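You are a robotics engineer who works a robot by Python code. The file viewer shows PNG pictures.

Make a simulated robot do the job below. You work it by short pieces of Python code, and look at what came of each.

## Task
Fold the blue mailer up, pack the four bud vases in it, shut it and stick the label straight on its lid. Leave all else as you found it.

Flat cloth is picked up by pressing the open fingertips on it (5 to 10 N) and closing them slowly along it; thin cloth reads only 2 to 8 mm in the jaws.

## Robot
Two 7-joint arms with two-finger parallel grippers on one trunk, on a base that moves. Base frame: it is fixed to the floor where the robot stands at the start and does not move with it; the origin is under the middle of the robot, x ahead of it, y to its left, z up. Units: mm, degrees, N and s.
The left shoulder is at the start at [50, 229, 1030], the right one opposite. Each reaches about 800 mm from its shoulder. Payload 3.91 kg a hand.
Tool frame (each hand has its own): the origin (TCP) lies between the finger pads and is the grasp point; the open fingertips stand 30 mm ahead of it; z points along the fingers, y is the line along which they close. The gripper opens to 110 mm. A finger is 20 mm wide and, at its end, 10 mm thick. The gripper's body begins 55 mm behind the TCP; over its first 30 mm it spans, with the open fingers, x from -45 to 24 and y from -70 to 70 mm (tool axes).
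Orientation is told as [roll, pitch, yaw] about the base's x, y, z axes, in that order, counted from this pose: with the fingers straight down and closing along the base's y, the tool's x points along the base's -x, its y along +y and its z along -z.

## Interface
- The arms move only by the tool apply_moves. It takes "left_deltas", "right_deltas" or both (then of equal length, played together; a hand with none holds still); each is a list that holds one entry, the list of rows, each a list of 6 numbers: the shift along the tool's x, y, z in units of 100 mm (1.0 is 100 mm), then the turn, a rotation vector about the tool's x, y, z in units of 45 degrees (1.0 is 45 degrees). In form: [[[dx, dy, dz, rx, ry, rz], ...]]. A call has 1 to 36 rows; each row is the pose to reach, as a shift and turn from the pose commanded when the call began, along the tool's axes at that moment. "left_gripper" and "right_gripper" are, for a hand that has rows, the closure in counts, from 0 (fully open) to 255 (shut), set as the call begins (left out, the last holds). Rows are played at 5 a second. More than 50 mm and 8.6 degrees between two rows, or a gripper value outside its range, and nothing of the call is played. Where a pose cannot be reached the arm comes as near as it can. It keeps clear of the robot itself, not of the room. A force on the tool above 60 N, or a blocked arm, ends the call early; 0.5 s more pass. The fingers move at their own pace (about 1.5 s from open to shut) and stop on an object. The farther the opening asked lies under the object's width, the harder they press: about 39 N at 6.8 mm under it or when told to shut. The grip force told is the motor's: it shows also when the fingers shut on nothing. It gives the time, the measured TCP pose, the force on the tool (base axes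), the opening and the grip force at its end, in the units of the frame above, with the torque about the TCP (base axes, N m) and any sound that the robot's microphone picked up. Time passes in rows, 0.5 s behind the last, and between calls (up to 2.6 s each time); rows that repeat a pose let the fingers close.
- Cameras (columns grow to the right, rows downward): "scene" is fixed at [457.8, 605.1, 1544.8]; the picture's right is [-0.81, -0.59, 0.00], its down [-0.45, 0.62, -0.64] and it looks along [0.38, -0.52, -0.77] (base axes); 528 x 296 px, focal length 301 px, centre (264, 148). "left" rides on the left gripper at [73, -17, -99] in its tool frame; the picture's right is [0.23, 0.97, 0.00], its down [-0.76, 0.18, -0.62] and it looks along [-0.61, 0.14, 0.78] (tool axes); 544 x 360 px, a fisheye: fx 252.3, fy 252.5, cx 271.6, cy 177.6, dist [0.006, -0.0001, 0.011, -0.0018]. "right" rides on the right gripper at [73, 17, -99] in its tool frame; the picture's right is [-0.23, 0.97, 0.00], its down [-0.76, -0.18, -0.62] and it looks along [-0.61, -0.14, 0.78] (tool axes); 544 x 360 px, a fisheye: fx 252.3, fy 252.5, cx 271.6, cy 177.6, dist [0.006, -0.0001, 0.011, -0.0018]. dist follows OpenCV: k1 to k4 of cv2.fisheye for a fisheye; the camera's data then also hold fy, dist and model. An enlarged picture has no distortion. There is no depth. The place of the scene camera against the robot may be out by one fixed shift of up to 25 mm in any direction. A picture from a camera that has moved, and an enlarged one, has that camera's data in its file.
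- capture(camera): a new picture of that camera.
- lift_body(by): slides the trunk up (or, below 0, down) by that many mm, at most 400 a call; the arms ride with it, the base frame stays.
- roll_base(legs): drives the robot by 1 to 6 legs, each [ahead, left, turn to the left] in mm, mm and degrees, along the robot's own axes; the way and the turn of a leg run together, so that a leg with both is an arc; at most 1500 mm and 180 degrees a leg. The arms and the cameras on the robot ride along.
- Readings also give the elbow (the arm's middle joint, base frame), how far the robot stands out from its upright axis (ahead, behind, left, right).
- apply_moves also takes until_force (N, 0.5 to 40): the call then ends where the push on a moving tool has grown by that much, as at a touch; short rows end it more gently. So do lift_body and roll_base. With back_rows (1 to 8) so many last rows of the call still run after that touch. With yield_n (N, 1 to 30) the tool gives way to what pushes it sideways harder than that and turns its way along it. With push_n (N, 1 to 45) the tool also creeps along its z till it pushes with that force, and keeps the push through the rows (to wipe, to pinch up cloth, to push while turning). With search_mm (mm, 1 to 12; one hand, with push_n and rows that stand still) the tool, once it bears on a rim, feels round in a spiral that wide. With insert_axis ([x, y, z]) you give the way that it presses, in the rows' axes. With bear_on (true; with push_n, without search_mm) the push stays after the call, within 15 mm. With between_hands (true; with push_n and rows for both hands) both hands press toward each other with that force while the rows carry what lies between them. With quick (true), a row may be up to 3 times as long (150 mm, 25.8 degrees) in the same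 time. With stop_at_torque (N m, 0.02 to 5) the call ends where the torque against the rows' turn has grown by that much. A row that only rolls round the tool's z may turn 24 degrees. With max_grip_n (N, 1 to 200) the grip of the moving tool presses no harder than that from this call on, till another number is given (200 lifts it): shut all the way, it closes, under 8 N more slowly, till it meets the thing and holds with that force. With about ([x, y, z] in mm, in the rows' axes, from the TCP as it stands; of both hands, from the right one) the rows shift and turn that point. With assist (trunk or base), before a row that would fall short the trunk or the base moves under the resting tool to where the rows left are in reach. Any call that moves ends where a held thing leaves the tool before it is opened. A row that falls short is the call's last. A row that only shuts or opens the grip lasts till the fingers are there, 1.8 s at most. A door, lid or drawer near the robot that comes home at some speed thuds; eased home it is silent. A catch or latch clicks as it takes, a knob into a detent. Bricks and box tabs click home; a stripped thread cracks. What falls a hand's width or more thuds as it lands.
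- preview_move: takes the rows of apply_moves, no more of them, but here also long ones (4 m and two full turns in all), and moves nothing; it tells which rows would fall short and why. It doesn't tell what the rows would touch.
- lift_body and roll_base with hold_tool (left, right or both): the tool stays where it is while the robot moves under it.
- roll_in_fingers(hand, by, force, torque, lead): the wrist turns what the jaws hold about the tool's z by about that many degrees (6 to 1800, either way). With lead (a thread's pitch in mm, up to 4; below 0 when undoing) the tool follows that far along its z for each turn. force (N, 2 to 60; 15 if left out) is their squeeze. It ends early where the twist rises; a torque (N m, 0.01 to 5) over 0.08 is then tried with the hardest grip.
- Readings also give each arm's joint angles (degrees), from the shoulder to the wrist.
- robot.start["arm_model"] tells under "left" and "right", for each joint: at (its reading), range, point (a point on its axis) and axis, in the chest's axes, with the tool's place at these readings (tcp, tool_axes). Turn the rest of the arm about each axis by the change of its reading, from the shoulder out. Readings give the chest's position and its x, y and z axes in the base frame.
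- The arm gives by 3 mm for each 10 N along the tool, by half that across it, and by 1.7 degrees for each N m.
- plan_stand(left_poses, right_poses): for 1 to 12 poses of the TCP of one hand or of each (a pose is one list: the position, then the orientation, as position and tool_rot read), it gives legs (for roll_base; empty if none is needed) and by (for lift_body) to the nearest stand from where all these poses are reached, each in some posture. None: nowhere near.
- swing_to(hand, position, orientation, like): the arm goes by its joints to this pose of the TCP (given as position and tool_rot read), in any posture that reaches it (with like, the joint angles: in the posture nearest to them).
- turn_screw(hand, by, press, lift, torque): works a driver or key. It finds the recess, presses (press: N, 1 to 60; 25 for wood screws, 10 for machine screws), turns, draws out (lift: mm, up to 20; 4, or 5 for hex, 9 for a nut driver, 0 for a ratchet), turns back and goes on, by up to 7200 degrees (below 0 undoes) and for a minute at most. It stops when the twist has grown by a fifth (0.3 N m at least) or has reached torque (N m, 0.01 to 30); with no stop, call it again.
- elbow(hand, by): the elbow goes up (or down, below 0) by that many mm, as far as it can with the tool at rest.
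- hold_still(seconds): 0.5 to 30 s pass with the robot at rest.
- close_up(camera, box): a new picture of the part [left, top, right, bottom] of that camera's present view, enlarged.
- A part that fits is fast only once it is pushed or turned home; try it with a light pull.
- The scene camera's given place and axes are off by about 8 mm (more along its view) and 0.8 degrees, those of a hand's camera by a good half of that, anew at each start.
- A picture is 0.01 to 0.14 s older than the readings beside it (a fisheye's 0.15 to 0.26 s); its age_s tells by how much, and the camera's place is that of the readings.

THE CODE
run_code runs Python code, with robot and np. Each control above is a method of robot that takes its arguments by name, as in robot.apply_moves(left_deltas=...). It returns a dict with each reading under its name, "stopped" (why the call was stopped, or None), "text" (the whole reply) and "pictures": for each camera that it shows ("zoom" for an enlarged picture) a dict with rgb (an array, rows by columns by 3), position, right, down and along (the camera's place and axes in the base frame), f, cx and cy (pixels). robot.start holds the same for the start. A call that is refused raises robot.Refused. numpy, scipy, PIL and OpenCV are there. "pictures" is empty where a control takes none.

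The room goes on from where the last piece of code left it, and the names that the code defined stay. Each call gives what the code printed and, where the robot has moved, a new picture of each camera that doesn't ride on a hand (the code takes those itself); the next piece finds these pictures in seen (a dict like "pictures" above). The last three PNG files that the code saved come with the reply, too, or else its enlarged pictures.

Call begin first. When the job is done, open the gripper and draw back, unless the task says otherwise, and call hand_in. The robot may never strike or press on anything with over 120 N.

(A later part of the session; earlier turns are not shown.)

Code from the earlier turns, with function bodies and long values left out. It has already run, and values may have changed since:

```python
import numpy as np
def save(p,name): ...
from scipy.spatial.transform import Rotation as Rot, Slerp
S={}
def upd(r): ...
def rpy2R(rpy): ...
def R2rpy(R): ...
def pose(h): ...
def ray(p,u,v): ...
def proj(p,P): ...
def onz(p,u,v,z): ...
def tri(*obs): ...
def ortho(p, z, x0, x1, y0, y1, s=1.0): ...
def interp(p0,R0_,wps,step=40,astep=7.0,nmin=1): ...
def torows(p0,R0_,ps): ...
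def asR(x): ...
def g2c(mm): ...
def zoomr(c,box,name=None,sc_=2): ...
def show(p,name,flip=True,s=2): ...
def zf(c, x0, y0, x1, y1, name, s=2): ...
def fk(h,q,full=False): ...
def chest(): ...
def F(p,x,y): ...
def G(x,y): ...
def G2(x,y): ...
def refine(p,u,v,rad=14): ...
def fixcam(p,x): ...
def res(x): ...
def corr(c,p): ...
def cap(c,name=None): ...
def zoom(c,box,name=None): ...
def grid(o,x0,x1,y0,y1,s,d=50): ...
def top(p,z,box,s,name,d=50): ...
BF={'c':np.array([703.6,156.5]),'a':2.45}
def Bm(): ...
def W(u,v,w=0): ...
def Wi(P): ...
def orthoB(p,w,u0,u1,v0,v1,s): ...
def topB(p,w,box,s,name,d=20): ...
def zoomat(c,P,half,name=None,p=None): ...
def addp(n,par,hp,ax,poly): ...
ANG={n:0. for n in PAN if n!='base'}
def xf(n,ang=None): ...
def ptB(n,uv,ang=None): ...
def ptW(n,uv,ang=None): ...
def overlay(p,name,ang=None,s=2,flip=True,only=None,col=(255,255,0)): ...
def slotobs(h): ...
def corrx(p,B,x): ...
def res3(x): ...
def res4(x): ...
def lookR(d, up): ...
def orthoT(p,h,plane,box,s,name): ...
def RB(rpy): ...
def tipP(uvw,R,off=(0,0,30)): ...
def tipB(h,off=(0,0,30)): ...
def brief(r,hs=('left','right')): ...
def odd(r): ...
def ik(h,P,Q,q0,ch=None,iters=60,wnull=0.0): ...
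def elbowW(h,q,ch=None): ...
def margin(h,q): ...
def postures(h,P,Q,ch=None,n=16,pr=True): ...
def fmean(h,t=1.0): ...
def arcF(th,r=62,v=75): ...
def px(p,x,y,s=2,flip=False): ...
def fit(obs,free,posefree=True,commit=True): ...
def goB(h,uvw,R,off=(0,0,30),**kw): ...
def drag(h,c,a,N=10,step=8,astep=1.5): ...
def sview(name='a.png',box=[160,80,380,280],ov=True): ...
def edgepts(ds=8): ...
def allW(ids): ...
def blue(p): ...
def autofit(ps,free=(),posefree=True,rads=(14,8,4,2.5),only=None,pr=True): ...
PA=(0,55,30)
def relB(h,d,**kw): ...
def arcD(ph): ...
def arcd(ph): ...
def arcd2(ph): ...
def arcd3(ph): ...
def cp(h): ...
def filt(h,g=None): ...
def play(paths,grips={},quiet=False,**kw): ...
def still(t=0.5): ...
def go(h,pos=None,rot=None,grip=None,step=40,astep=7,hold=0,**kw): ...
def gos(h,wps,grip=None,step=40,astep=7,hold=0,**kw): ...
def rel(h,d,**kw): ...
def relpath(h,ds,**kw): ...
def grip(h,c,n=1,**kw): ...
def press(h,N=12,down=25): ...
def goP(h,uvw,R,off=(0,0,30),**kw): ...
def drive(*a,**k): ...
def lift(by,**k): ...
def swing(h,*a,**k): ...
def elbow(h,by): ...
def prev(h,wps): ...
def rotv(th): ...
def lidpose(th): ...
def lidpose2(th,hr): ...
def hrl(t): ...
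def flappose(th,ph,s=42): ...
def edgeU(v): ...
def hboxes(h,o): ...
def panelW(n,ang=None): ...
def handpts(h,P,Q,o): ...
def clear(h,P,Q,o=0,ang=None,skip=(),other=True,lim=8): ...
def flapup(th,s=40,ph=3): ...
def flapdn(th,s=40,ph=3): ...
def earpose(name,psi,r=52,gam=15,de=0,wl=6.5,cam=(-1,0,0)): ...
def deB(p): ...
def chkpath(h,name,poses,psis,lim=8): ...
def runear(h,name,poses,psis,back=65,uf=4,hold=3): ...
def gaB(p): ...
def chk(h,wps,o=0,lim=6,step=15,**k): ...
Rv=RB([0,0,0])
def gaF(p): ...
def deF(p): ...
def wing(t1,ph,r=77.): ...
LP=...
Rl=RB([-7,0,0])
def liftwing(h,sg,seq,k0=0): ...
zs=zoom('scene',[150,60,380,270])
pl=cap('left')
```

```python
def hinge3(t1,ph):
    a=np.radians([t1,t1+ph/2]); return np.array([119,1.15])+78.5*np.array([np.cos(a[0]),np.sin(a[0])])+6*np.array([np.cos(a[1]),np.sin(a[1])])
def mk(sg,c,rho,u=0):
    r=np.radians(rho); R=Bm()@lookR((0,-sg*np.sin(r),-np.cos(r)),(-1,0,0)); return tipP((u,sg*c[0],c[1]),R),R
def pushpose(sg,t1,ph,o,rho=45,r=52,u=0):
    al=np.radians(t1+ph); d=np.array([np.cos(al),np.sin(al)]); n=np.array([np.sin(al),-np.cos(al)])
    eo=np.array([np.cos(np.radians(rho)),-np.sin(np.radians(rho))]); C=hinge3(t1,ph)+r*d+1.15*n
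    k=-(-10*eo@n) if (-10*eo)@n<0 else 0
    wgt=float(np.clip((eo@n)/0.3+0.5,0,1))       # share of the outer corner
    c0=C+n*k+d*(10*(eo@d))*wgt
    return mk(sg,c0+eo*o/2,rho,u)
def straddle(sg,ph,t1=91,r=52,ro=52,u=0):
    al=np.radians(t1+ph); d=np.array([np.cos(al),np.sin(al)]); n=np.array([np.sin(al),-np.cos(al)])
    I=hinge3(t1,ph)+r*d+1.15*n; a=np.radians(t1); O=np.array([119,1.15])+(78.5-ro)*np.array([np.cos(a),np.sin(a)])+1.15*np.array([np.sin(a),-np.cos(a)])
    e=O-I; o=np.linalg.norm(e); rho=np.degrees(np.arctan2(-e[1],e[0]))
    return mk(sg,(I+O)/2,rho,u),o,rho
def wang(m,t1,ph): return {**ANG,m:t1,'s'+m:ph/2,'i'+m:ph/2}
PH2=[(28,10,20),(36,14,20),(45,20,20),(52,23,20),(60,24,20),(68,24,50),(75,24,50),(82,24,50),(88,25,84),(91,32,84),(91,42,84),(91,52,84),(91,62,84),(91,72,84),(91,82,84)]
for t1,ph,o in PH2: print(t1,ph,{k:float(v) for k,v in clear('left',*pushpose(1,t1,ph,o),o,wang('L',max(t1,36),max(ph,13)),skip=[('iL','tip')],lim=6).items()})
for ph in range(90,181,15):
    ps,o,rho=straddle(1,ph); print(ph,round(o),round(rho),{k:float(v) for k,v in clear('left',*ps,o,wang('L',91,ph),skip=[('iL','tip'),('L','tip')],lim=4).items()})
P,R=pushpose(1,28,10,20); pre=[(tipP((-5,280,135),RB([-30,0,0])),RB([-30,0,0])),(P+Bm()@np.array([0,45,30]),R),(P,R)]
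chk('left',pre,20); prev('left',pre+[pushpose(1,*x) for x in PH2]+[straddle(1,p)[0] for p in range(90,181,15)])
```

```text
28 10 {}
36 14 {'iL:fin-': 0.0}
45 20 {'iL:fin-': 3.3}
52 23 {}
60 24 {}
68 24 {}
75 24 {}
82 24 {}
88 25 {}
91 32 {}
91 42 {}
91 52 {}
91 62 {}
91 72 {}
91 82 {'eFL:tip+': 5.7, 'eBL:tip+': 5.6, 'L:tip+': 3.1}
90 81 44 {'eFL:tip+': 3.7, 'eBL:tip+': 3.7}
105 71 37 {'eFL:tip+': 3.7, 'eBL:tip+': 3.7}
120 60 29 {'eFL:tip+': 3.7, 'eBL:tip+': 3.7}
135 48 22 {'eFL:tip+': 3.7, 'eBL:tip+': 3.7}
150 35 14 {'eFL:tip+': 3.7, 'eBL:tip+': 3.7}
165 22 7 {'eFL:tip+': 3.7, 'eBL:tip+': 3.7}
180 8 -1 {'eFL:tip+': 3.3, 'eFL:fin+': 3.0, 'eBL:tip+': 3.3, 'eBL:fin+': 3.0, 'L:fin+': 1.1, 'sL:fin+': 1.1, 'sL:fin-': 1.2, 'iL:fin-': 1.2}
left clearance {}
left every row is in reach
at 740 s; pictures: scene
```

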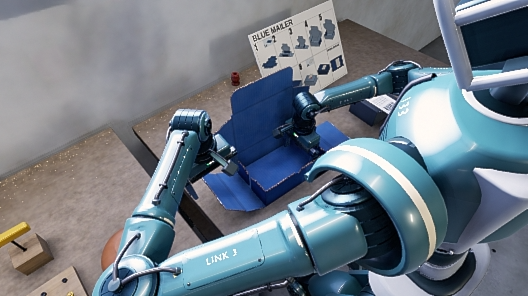

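```python
def phase2(h,sg,seq,u=0):
    oc=S[h+'_opening']
    for t1,ph,o in seq:
        g=g2c(o) if abs(o-oc)>5 else None
        if g is not None and o>oc:   # open while the pushing finger keeps its place
            P,R=cp(h); eo=R[:,1]*sg; n=max(2,int((o-oc)/14)+1)
            play({h:[(P+eo*(o-oc)/2*min(1,(i+1)/n),R) for i in range(n+1)]},{h:g},quiet=True); oc=o
        r=gos(h,[pushpose(sg,t1,ph,o,u=u)],step=7,quiet=True,until_force=6); f=Bm().T@fmean(h,0.5); print(t1,ph,f,S[h+'_opening'],r['stopped'])
        if r['stopped']: return False
    return True
gos('left',pre[:2],grip=g2c(20),step=20,astep=6,quiet=True,max_grip_n=15); still(); print(S['left_elbow'])
gos('left',pre[2:],step=10,quiet=True,until_force=4); still()
ok=phase2('left',1,PH2[1:11])
ANG.update(wang('L',91,42)); overlay(cap('left'),'a.png'); sview('b.png',box=[150,60,380,270]); cap('right','c.png')
```

```text
[598.0, 656.2, 1133.0]
36 14 [ 0.17  0.06 -0.21] 19.3 None
45 20 [ 0.02 -0.26 -0.34] 19.3 None
52 23 [-0.77  0.62  0.34] 19.3 None
60 24 [ 0.64  0.7  -0.35] 19.2 None
68 24 [0.24 0.91 0.14] 50.1 None
75 24 [0.09 1.01 0.08] 50.2 None
82 24 [ 0.23  0.21 -0.19] 50.1 None
88 25 [ 0.6   0.49 -0.03] 84.1 None
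91 32 [ 0.93  1.79 -0.3 ] 84.1 None
91 42 [-0.04  2.61 -0.32] 84.0 None
at 764 s; pictures: scene, a.png, b.png, c.png
```

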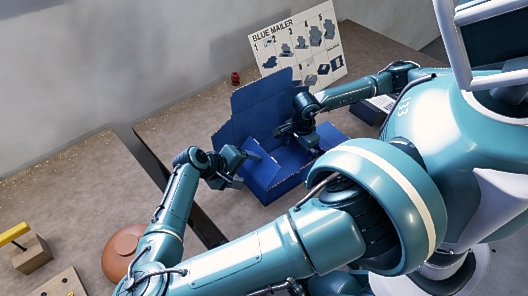

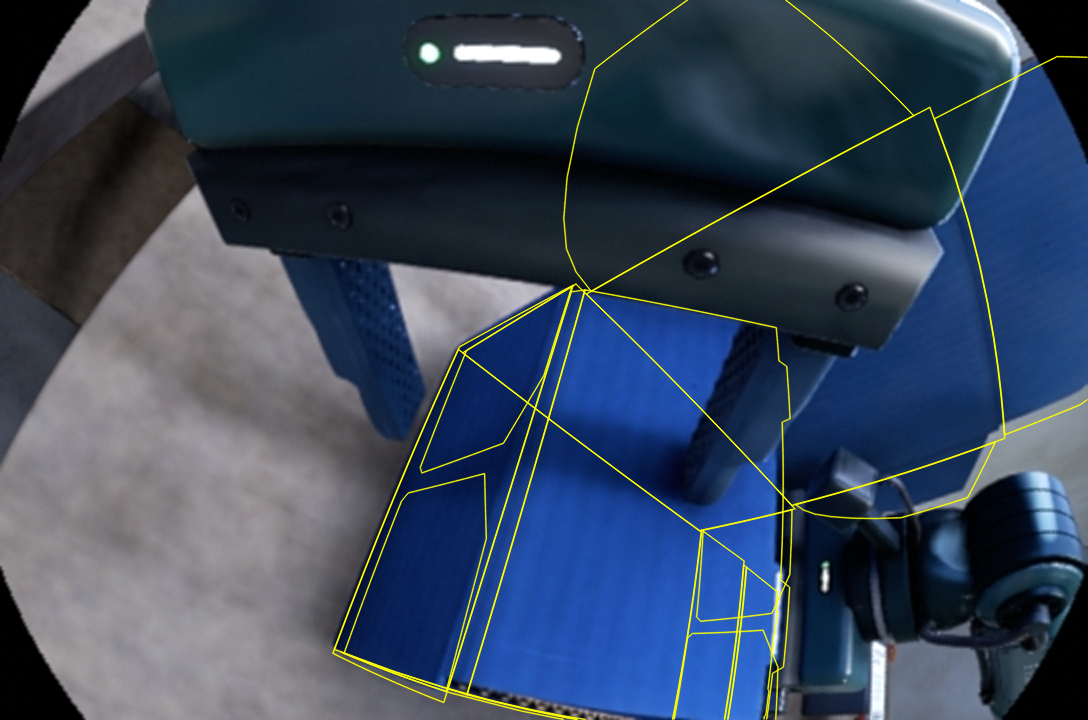

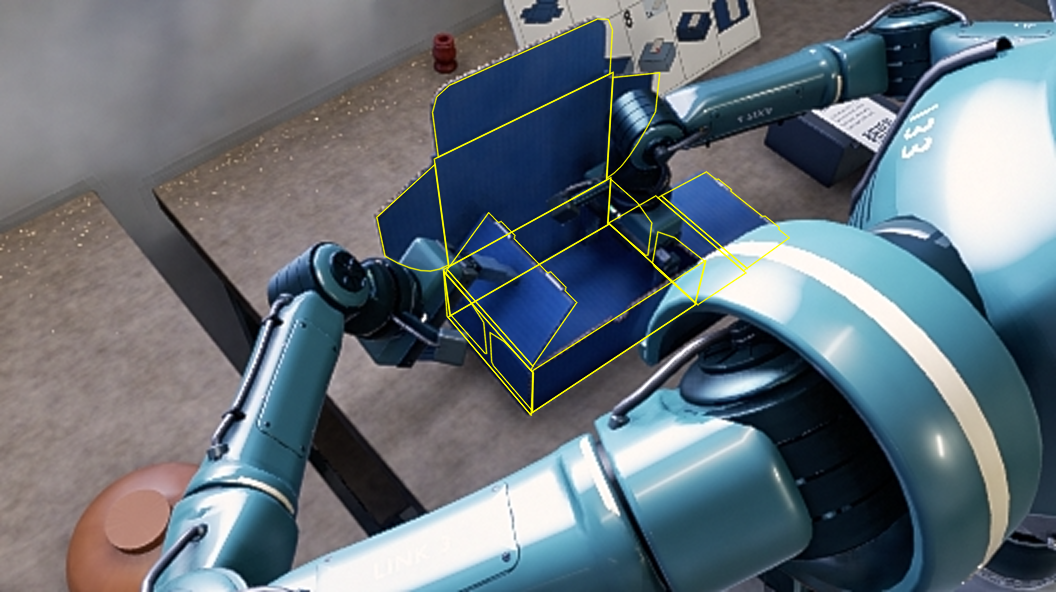

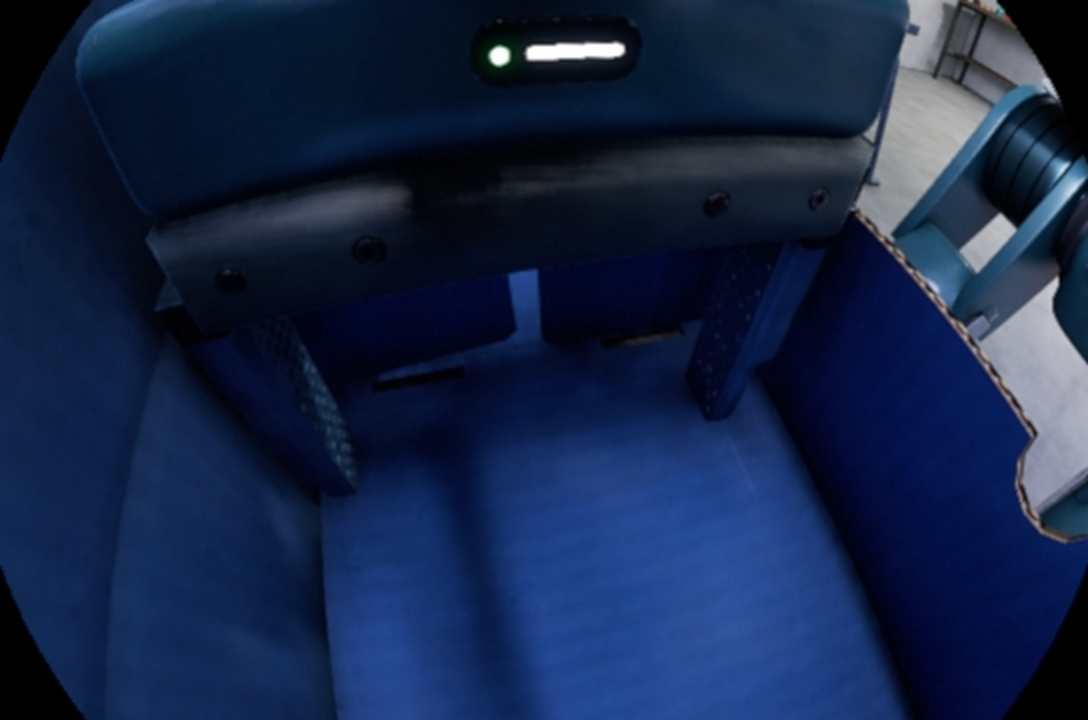

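```python
def phase3(h,sg,phs,u=0,uf=8,**k):
    for ph in phs:
        ps,o,rho=straddle(sg,ph,u=u,**k)
        r=gos(h,[ps],grip=g2c(o+0.5),step=3,astep=2,hold=1,quiet=True,until_force=uf); f=Bm().T@fmean(h,0.5)
        print(ph,f,'open',round(o,1),S[h+'_opening'],'g',S[h+'_grasp_force'],r['stopped'])
        if r['stopped'] or np.linalg.norm(f)>12: return False
    return True
ok=phase2('left',1,PH2[11:])
if ok: ok=phase3('left',1,range(90,151,10))
ANG.update(wang('L',91,150)); overlay(cap('left'),'a.png'); sview('b.png',box=[180,120,330,230],ov=False)
```

```text
91 52 [1.28 2.24 1.18] 84.1 None
91 62 [0.12 0.04 2.96] 84.5 None
91 72 [-1.53  0.2   1.7 ] 84.4 None
91 82 [ 1.55 -0.44  2.15] 84.5 None
90 [-1.52  1.37  2.24] open 81.2 81.6 g 0.9 None
100 [-0.75  3.06  3.24] open 74.6 74.5 g 1.0 None
110 [0.07 1.01 2.63] open 67.5 69.5 g 0.1 None
120 [-0.94  1.72  0.3 ] open 60.0 59.2 g 2.4 None
130 [0.78 3.37 1.22] open 52.0 52.8 g 1.9 None
140 [-0.09  0.74  0.6 ] open 43.7 47.8 g 0.6 None
150 [ 0.41  0.4  -0.17] open 35.1 35.2 g 2.1 stopped in row 4 (left hand): the held thing left the tool; the commanded pose is now the measured one
at 782 s; pictures: scene, a.png, b.png
```

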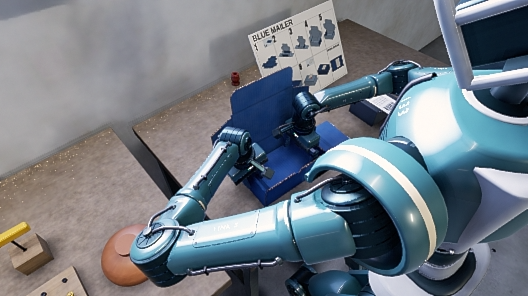

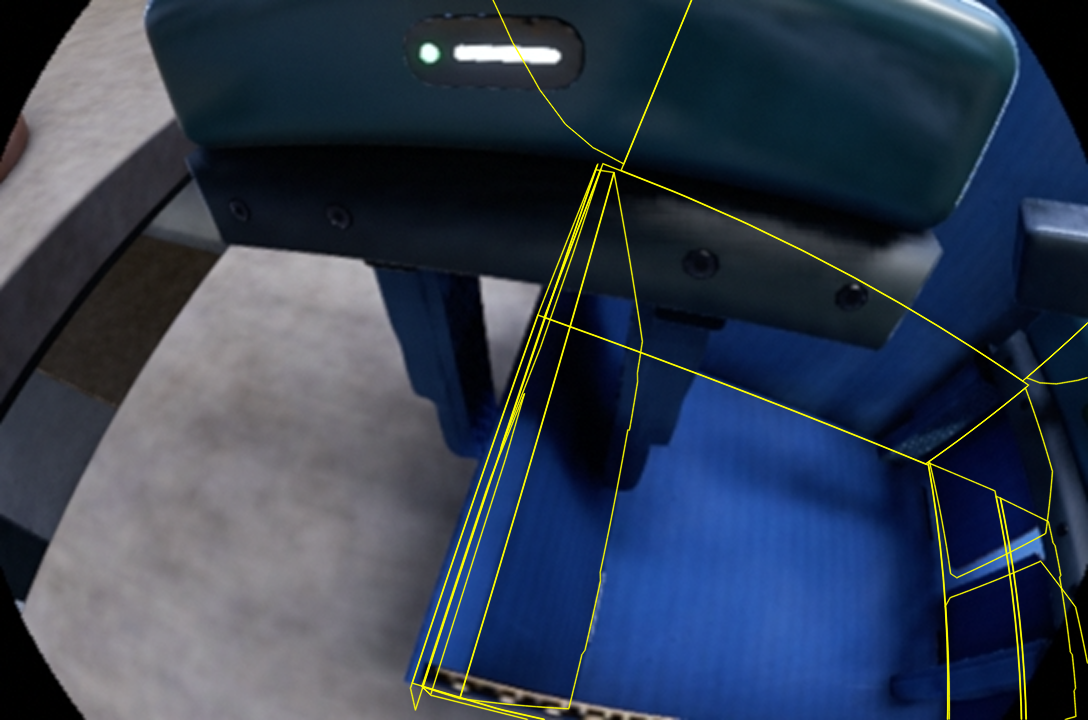

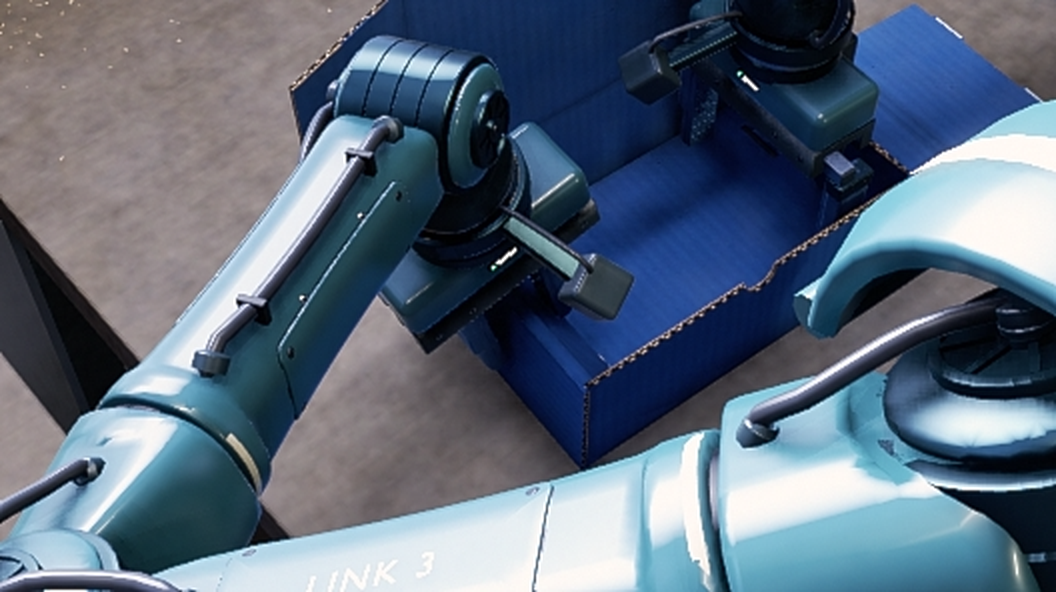

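```python
for ph in (158,166,173,180):
    ps,o,rho=straddle(1,ph,t1=90.5)
    r=gos('left',[ps],grip=g2c(o if ph<180 else 5),step=3,astep=2,hold=3,quiet=True,max_grip_n=20); f=Bm().T@fmean('left',0.8)
    print(ph,f,'open',round(o,1),S['left_opening'],'g',S['left_grasp_force'],r['stopped'],[l for l in r['text'].split('\n') if 'click' in l or 'sound' in l or 'hear' in l])
    if np.linalg.norm(f)>15: break
ANG.update(wang('L',90,180)); pl=cap('left'); show(pl,'a.png'); sview('b.png',box=[180,120,330,230],ov=False)
```

```text
158 [0.12 0.61 1.52] open 28.1 28.3 g 1.5 None []
166 [ 0.1  -1.18  3.12] open 21.0 24.1 g 16.8 None []
173 [ 2.34 -5.9   4.33] open 14.6 22.7 g 17.9 None []
180 [ 2.91 -9.16  6.13] open 8.3 22.7 g 17.8 None []
at 789 s; pictures: scene, a.png, b.png
```

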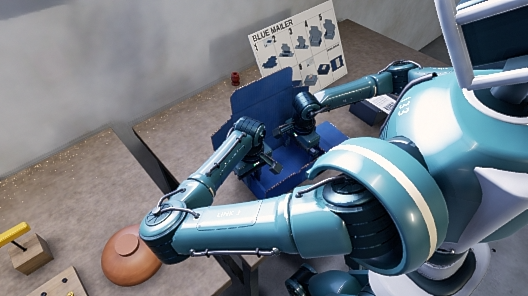

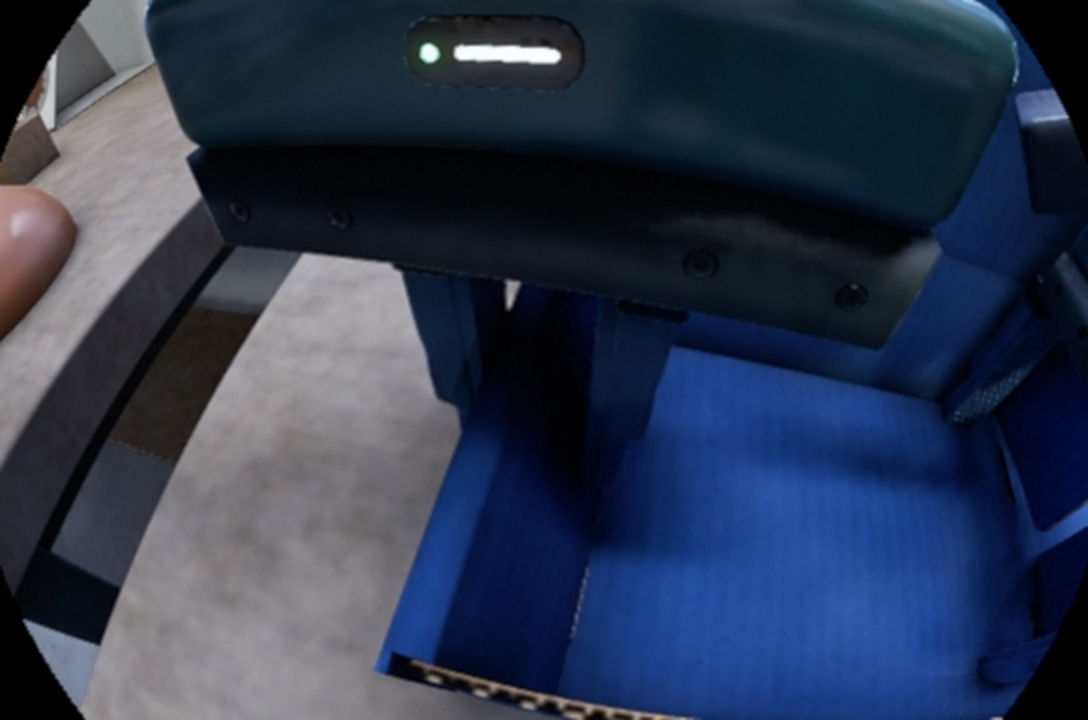

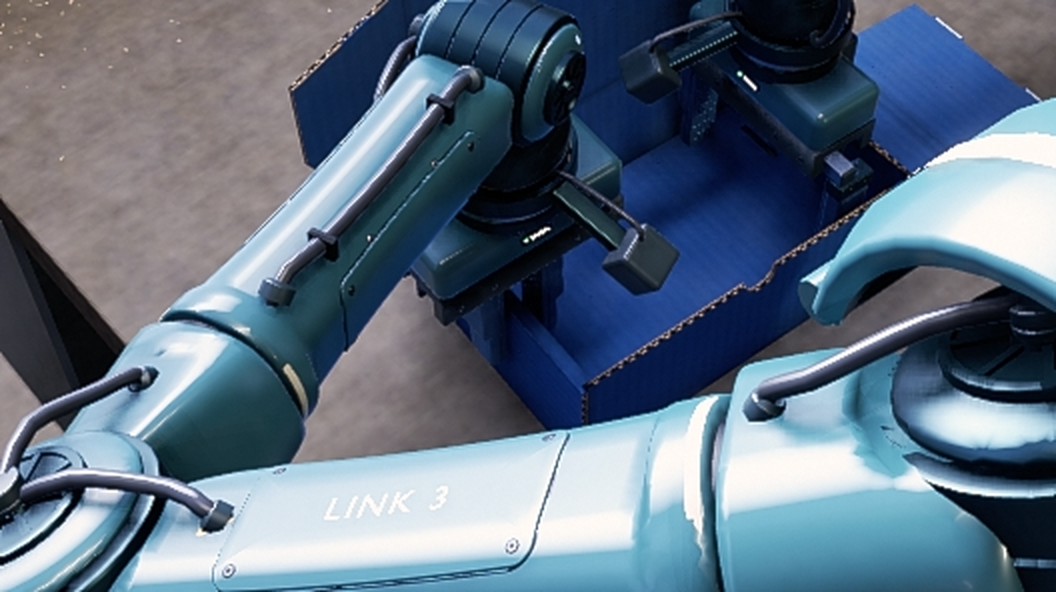

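```python
ps,o,rho=straddle(1,165,t1=90.5)
gos('left',[ps],step=2,astep=2,quiet=True); print(Bm().T@fmean('left',0.8),S['left_opening'],S['left_grasp_force'])
ANG.update(wang('L',90,165)); p=cap('left'); z=zoomat('left',W(-40,100,3),35,None,p); overlay(z,'a.png',only=['iL','base'])
z=zoomat('left',W(-70,116,78),45,'b.png',p)
```

```text
[-0.06  6.81  6.55] 17.5 16.9
at 791 s; pictures: scene, a.png, b.png
```

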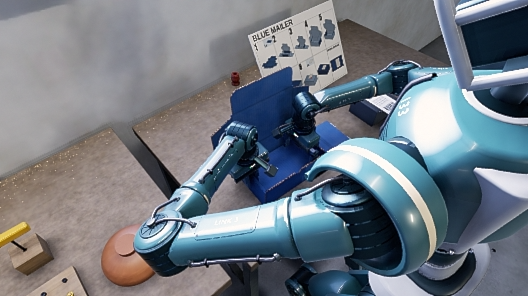

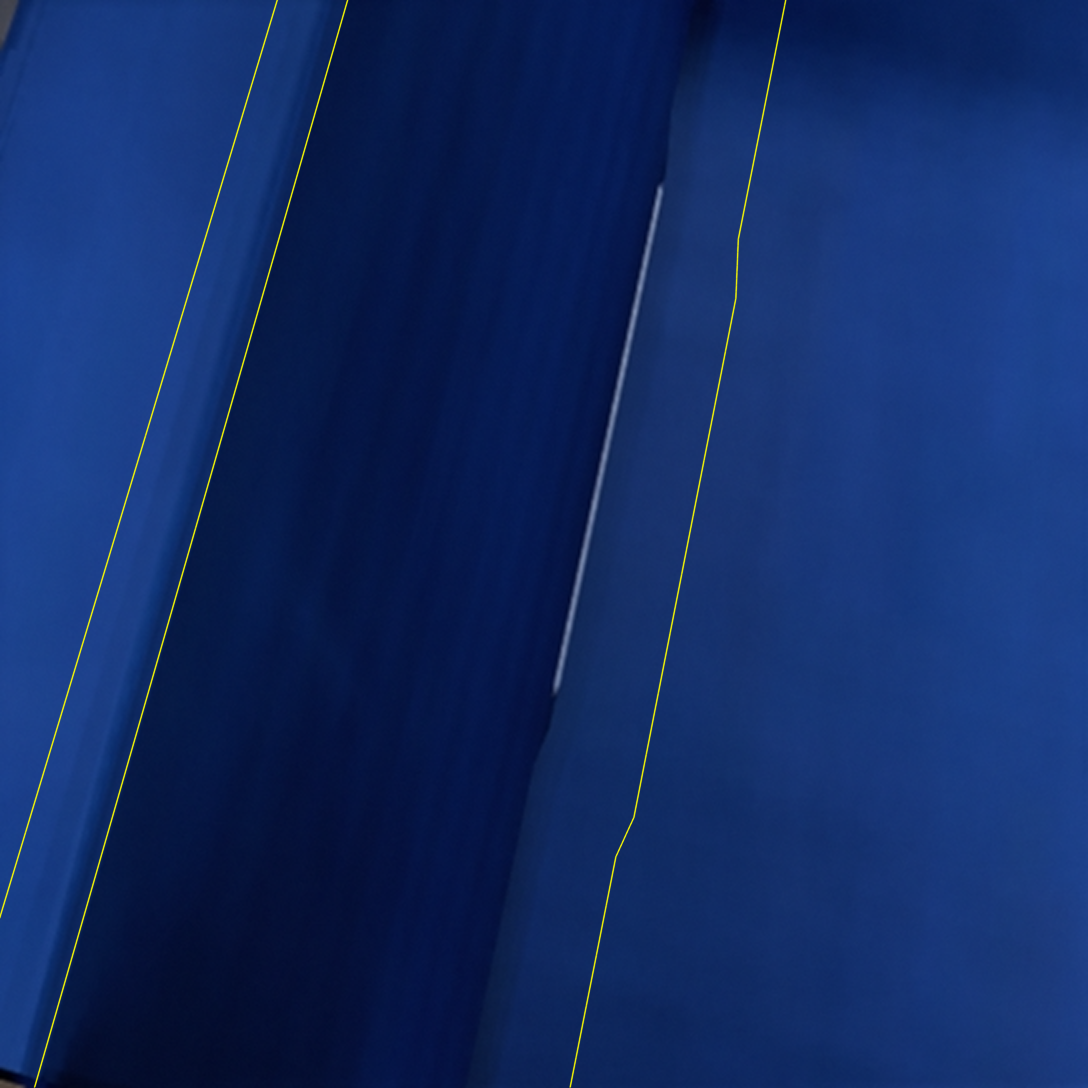

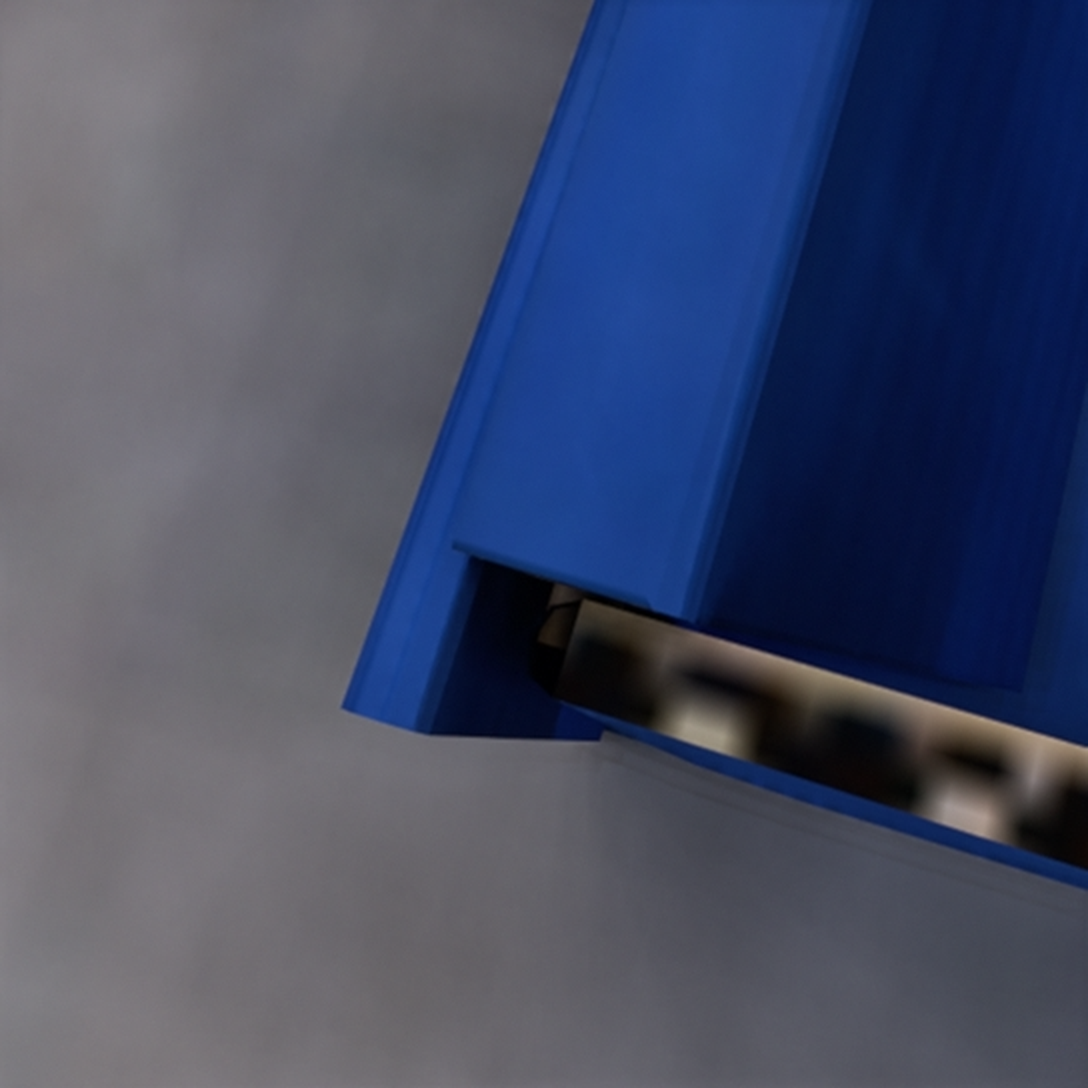

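```python
def snd(r): return [l for l in r['text'].split('\n') if any(w in l.lower() for w in ('click','sound','hear','thud','crack'))]
for i in range(5):
    P,Q=cp('left'); f=Bm().T@np.array(S['left_force'])
    d=np.array([0,np.clip(f[1]*0.25,-1.5,1.5),np.clip((f[2]-1)*0.25,-1,1.2)])
    r=play({'left':[(P+Bm()@d,Q)]*4},{'left':255},quiet=True,max_grip_n=32); s1=snd(r); r=still(0.8); f=Bm().T@np.array(r['left_mean force'])
    print(d,f,S['left_opening'],S['left_grasp_force'],s1,snd(r))
    if S['left_opening']<11: break
p=cap('left'); z=zoomat('left',W(-40,105,3),35,'a.png',p)
```

```text
[0.   1.5  1.05] [1.39 3.7  3.39] 16.7 28.9 [] []
[0.   0.95 0.68] [-0.18  2.66  3.48] 16.5 27.4 [] []
[0.   0.7  0.65] [-0.15  2.63  3.93] 16.4 27.4 [] []
[0.   0.65 0.77] [ 1.01 -1.08  0.24] 15.8 25.0 [] []
[ 0.   -0.39 -0.17] [ 1.23 -0.9   0.31] 15.2 24.7 [] []
at 800 s; pictures: scene, a.png
```

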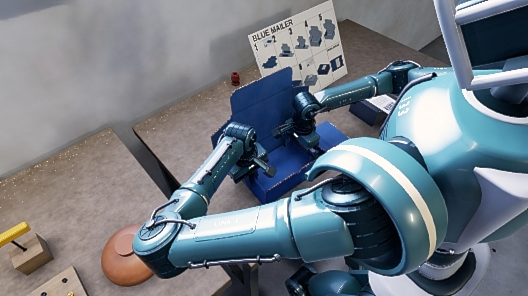

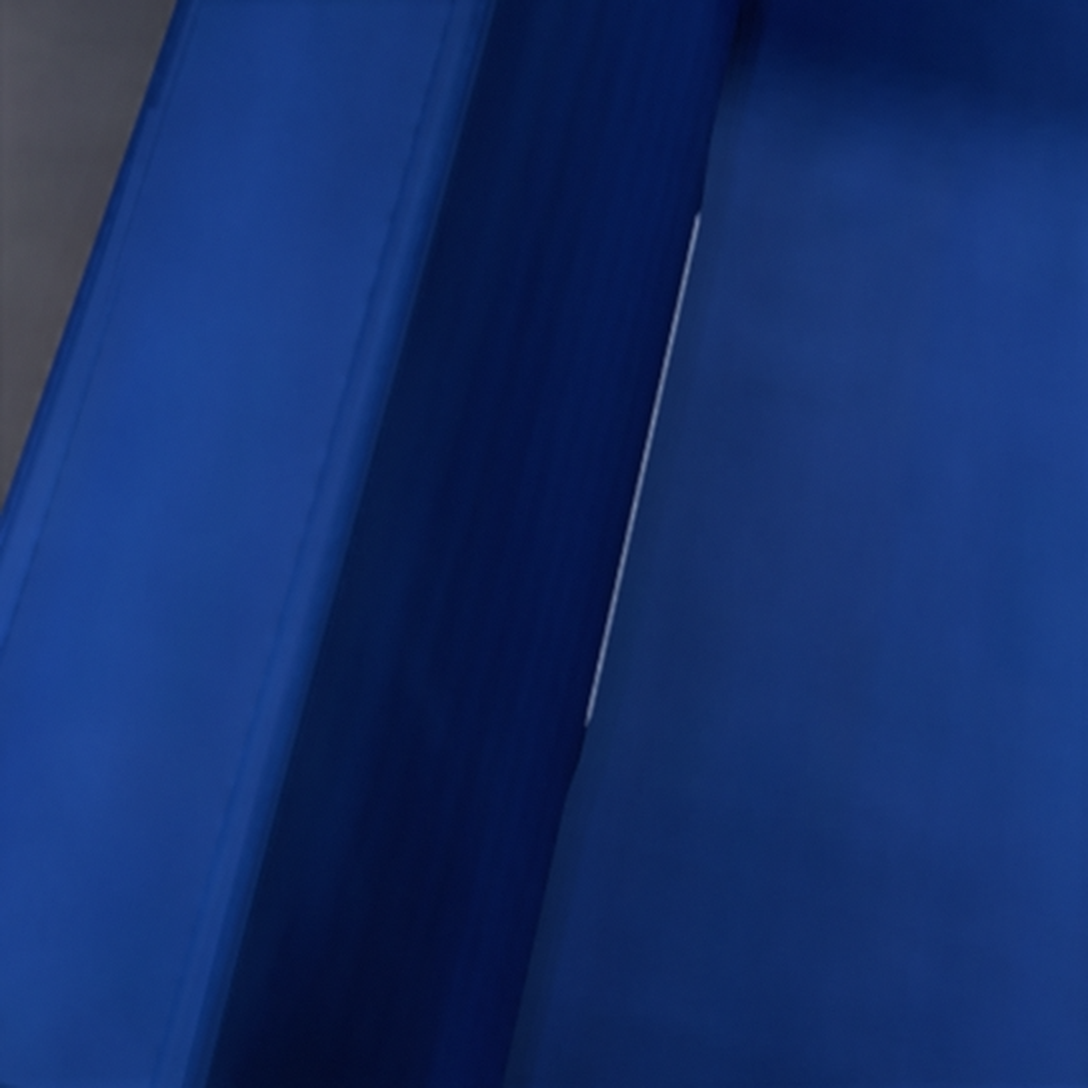

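```python
def squeezeroll(h,sg,rolls,N=32,stop=9.5):
    for dr in rolls:
        P,Q=cp(h); f=Bm().T@np.array(S[h+'_force'])
        d=np.array([0,np.clip(f[1]*0.2,-1.2,1.2),np.clip((f[2]-0.5)*0.25,-1,1.2)])
        piv=P+Q@np.array([0,sg*S[h+'_opening']/2,30]); Rr_=Rot.from_rotvec(Bm()@np.array([sg*np.radians(dr),0,0])).as_matrix()
        P2=piv+Rr_@(P-piv)+Bm()@(d+np.array([0,sg*dr*0.4,dr*0.1]))
        r=play({h:interp(P,Q,[(P2,Rr_@Q)],1,0.7)+[(P2,Rr_@Q)]*2},{h:255},quiet=True,max_grip_n=N); s1=snd(r); r=still(0.8); f=Bm().T@np.array(r[h+'_mean force'])
        print(dr,f,S[h+'_opening'],S[h+'_grasp_force'],S[h+'_tool_rot'],S[h+'_ft_torque'],s1,snd(r))
        if S[h+'_opening']<stop or np.linalg.norm(f)>15: break
squeezeroll('left',1,[2,2,2,1.5,0,0])
p=cap('left','b.png'); z=zoomat('left',W(-40,105,3),35,'a.png',p)
```

```text
2 [1.29 0.39 2.88] 14.9 38.6 [-5.7, -0.1, -16.8] [-0.4, 0.17, -0.03] [] []
2 [ 1.23 -0.96  0.87] 13.3 32.2 [-3.6, 0.1, -17.0] [-0.38, 0.08, 0.01] [] []
2 [ 0.77 -0.22  3.32] 13.0 31.5 [-1.9, 0.1, -16.9] [-0.36, 0.08, 0.0] [] []
1.5 [1.34 2.18 1.01] 8.3 29.4 [0.3, 0.0, -16.9] [-0.02, 0.07, -0.02] [] []
at 808 s; pictures: scene, b.png, a.png
```

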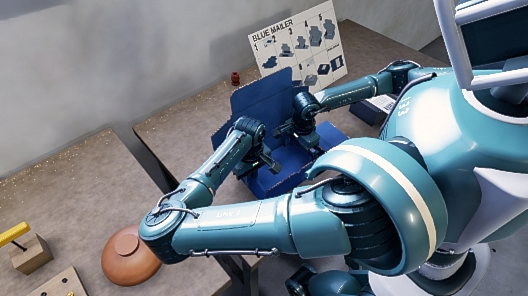

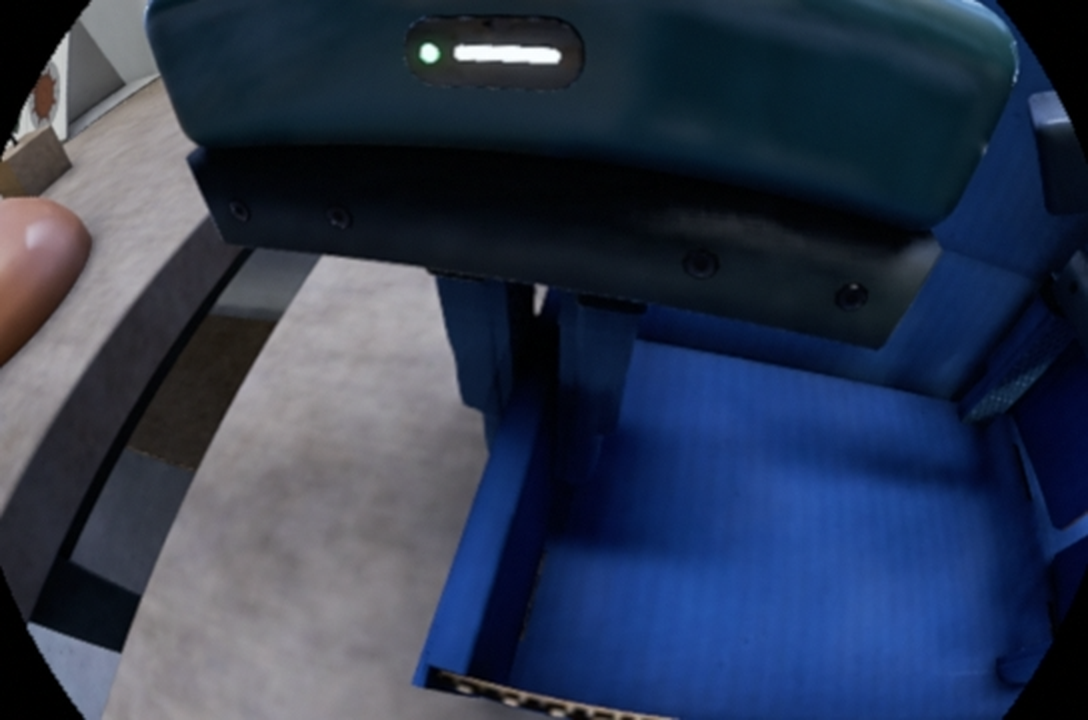

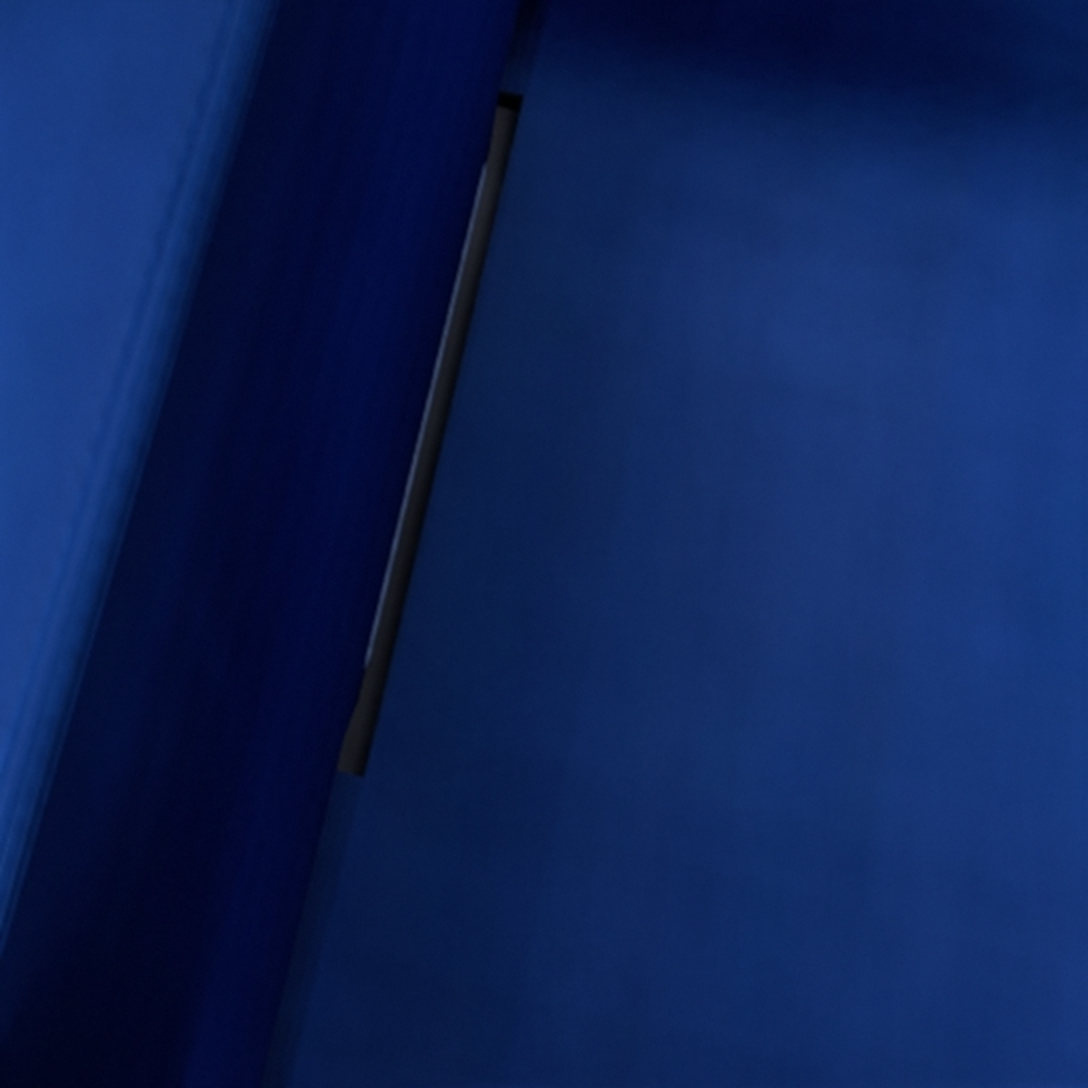

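```python
r=grip('left',g2c(40),n=4,quiet=False); still(1)
relB('left',[0,0,65],step=15,quiet=True); goB('left',(5,75,105),RB([0,10,0]),grip=0,step=15); still(1)
p=cap('left','b.png'); z=zoomat('left',W(0,112,3),75,'a.png',p)
```

```text
t=809.7
  left: tipB=[ -0.6 114.4  31.7] rot=[0.3, 0.0, -16.9] F=[-0.1, 0.3, 0.0] open=40.3 g=0.1 q=[56, 45, -80, 111, 62, -85, 65]
  [left_mean force] [0.03, 0.47, 0.18]
  [right_mean force] [-4.19, -1.23, 22.6]
  [right_still pressing with] 22
at 814 s; pictures: scene, b.png, a.png
```

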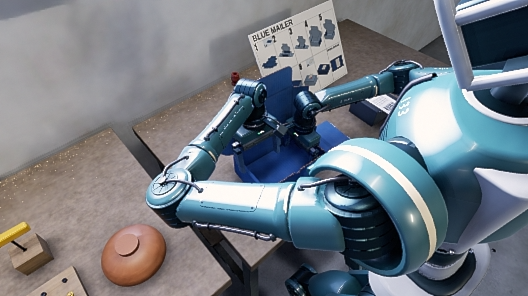

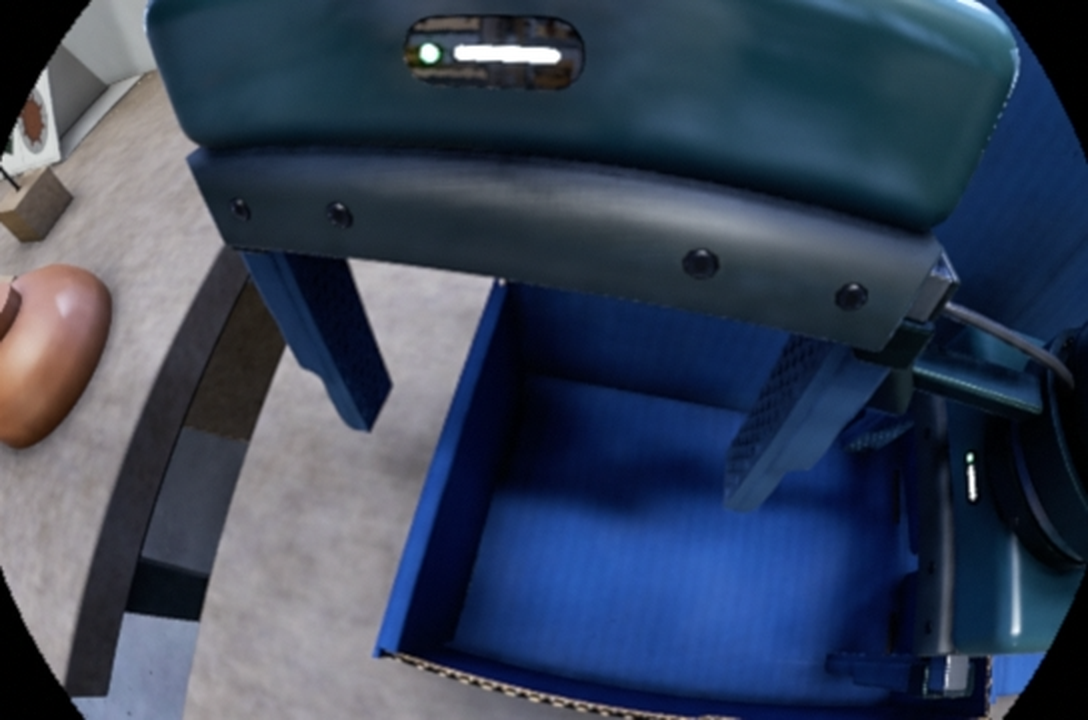

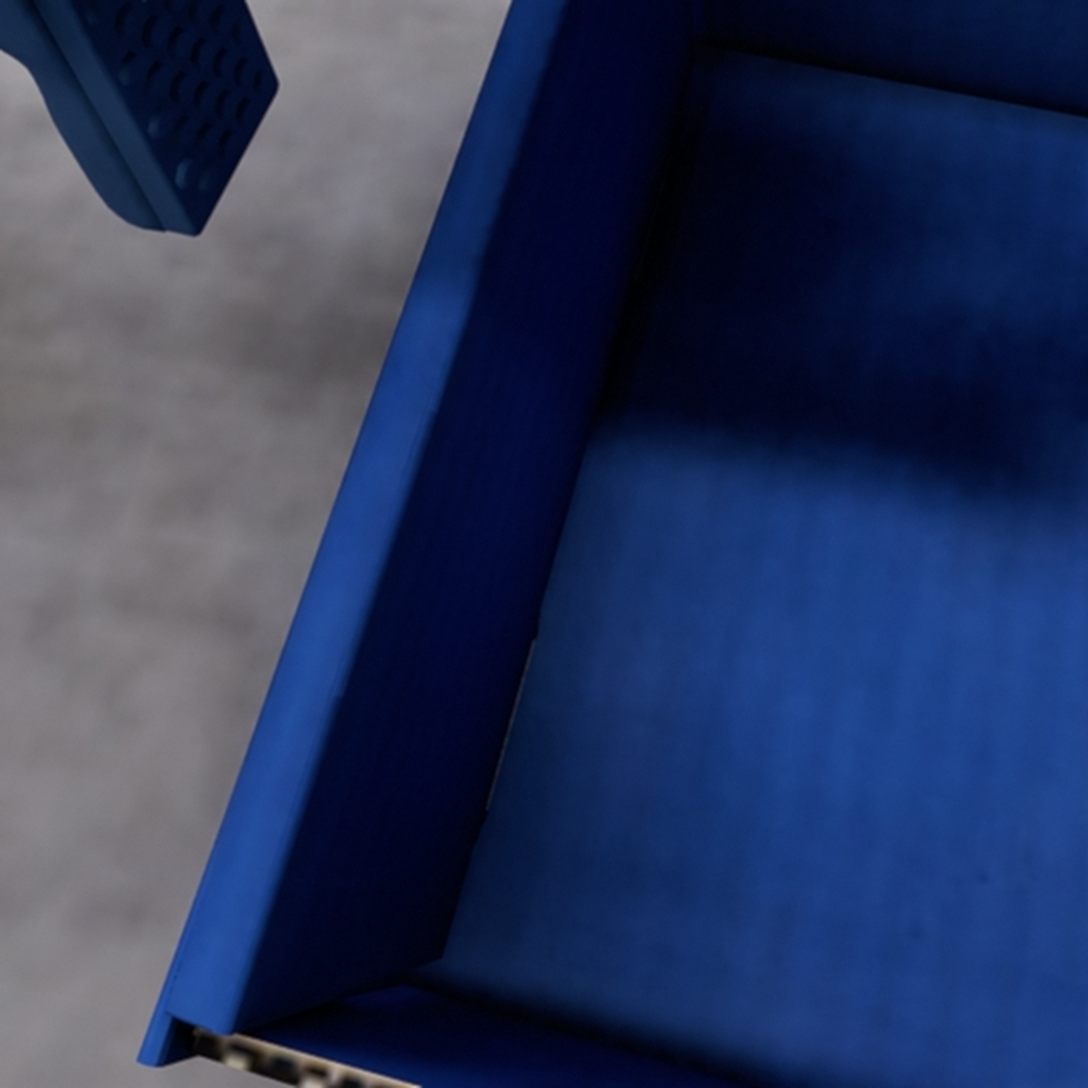

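```python
print(S['right_force'],S['left_force'])
def bright(p,name,flip=True,g=0.5):
    a=p['rgb'].astype(float); a=(np.clip(a/np.percentile(a,99.5),0,1)**g*255).astype(np.uint8); show({'rgb':a},name,flip)
p=cap('left'); ANG.update(wang('L',90,179))
z=zoomat('left',W(40,111,3),22,None,p); bright(z,'a.png')
z=zoomat('left',W(-40,111,3),26,None,p); bright(z,'b.png'); overlay(p,'c.png',only=['L','sL','iL','F','B','base'])
```

```text
[-4.7, -5.8, 23.2] [-1.8, 9.6, 2.7]
at 814 s; pictures: a.png, b.png, c.png
```

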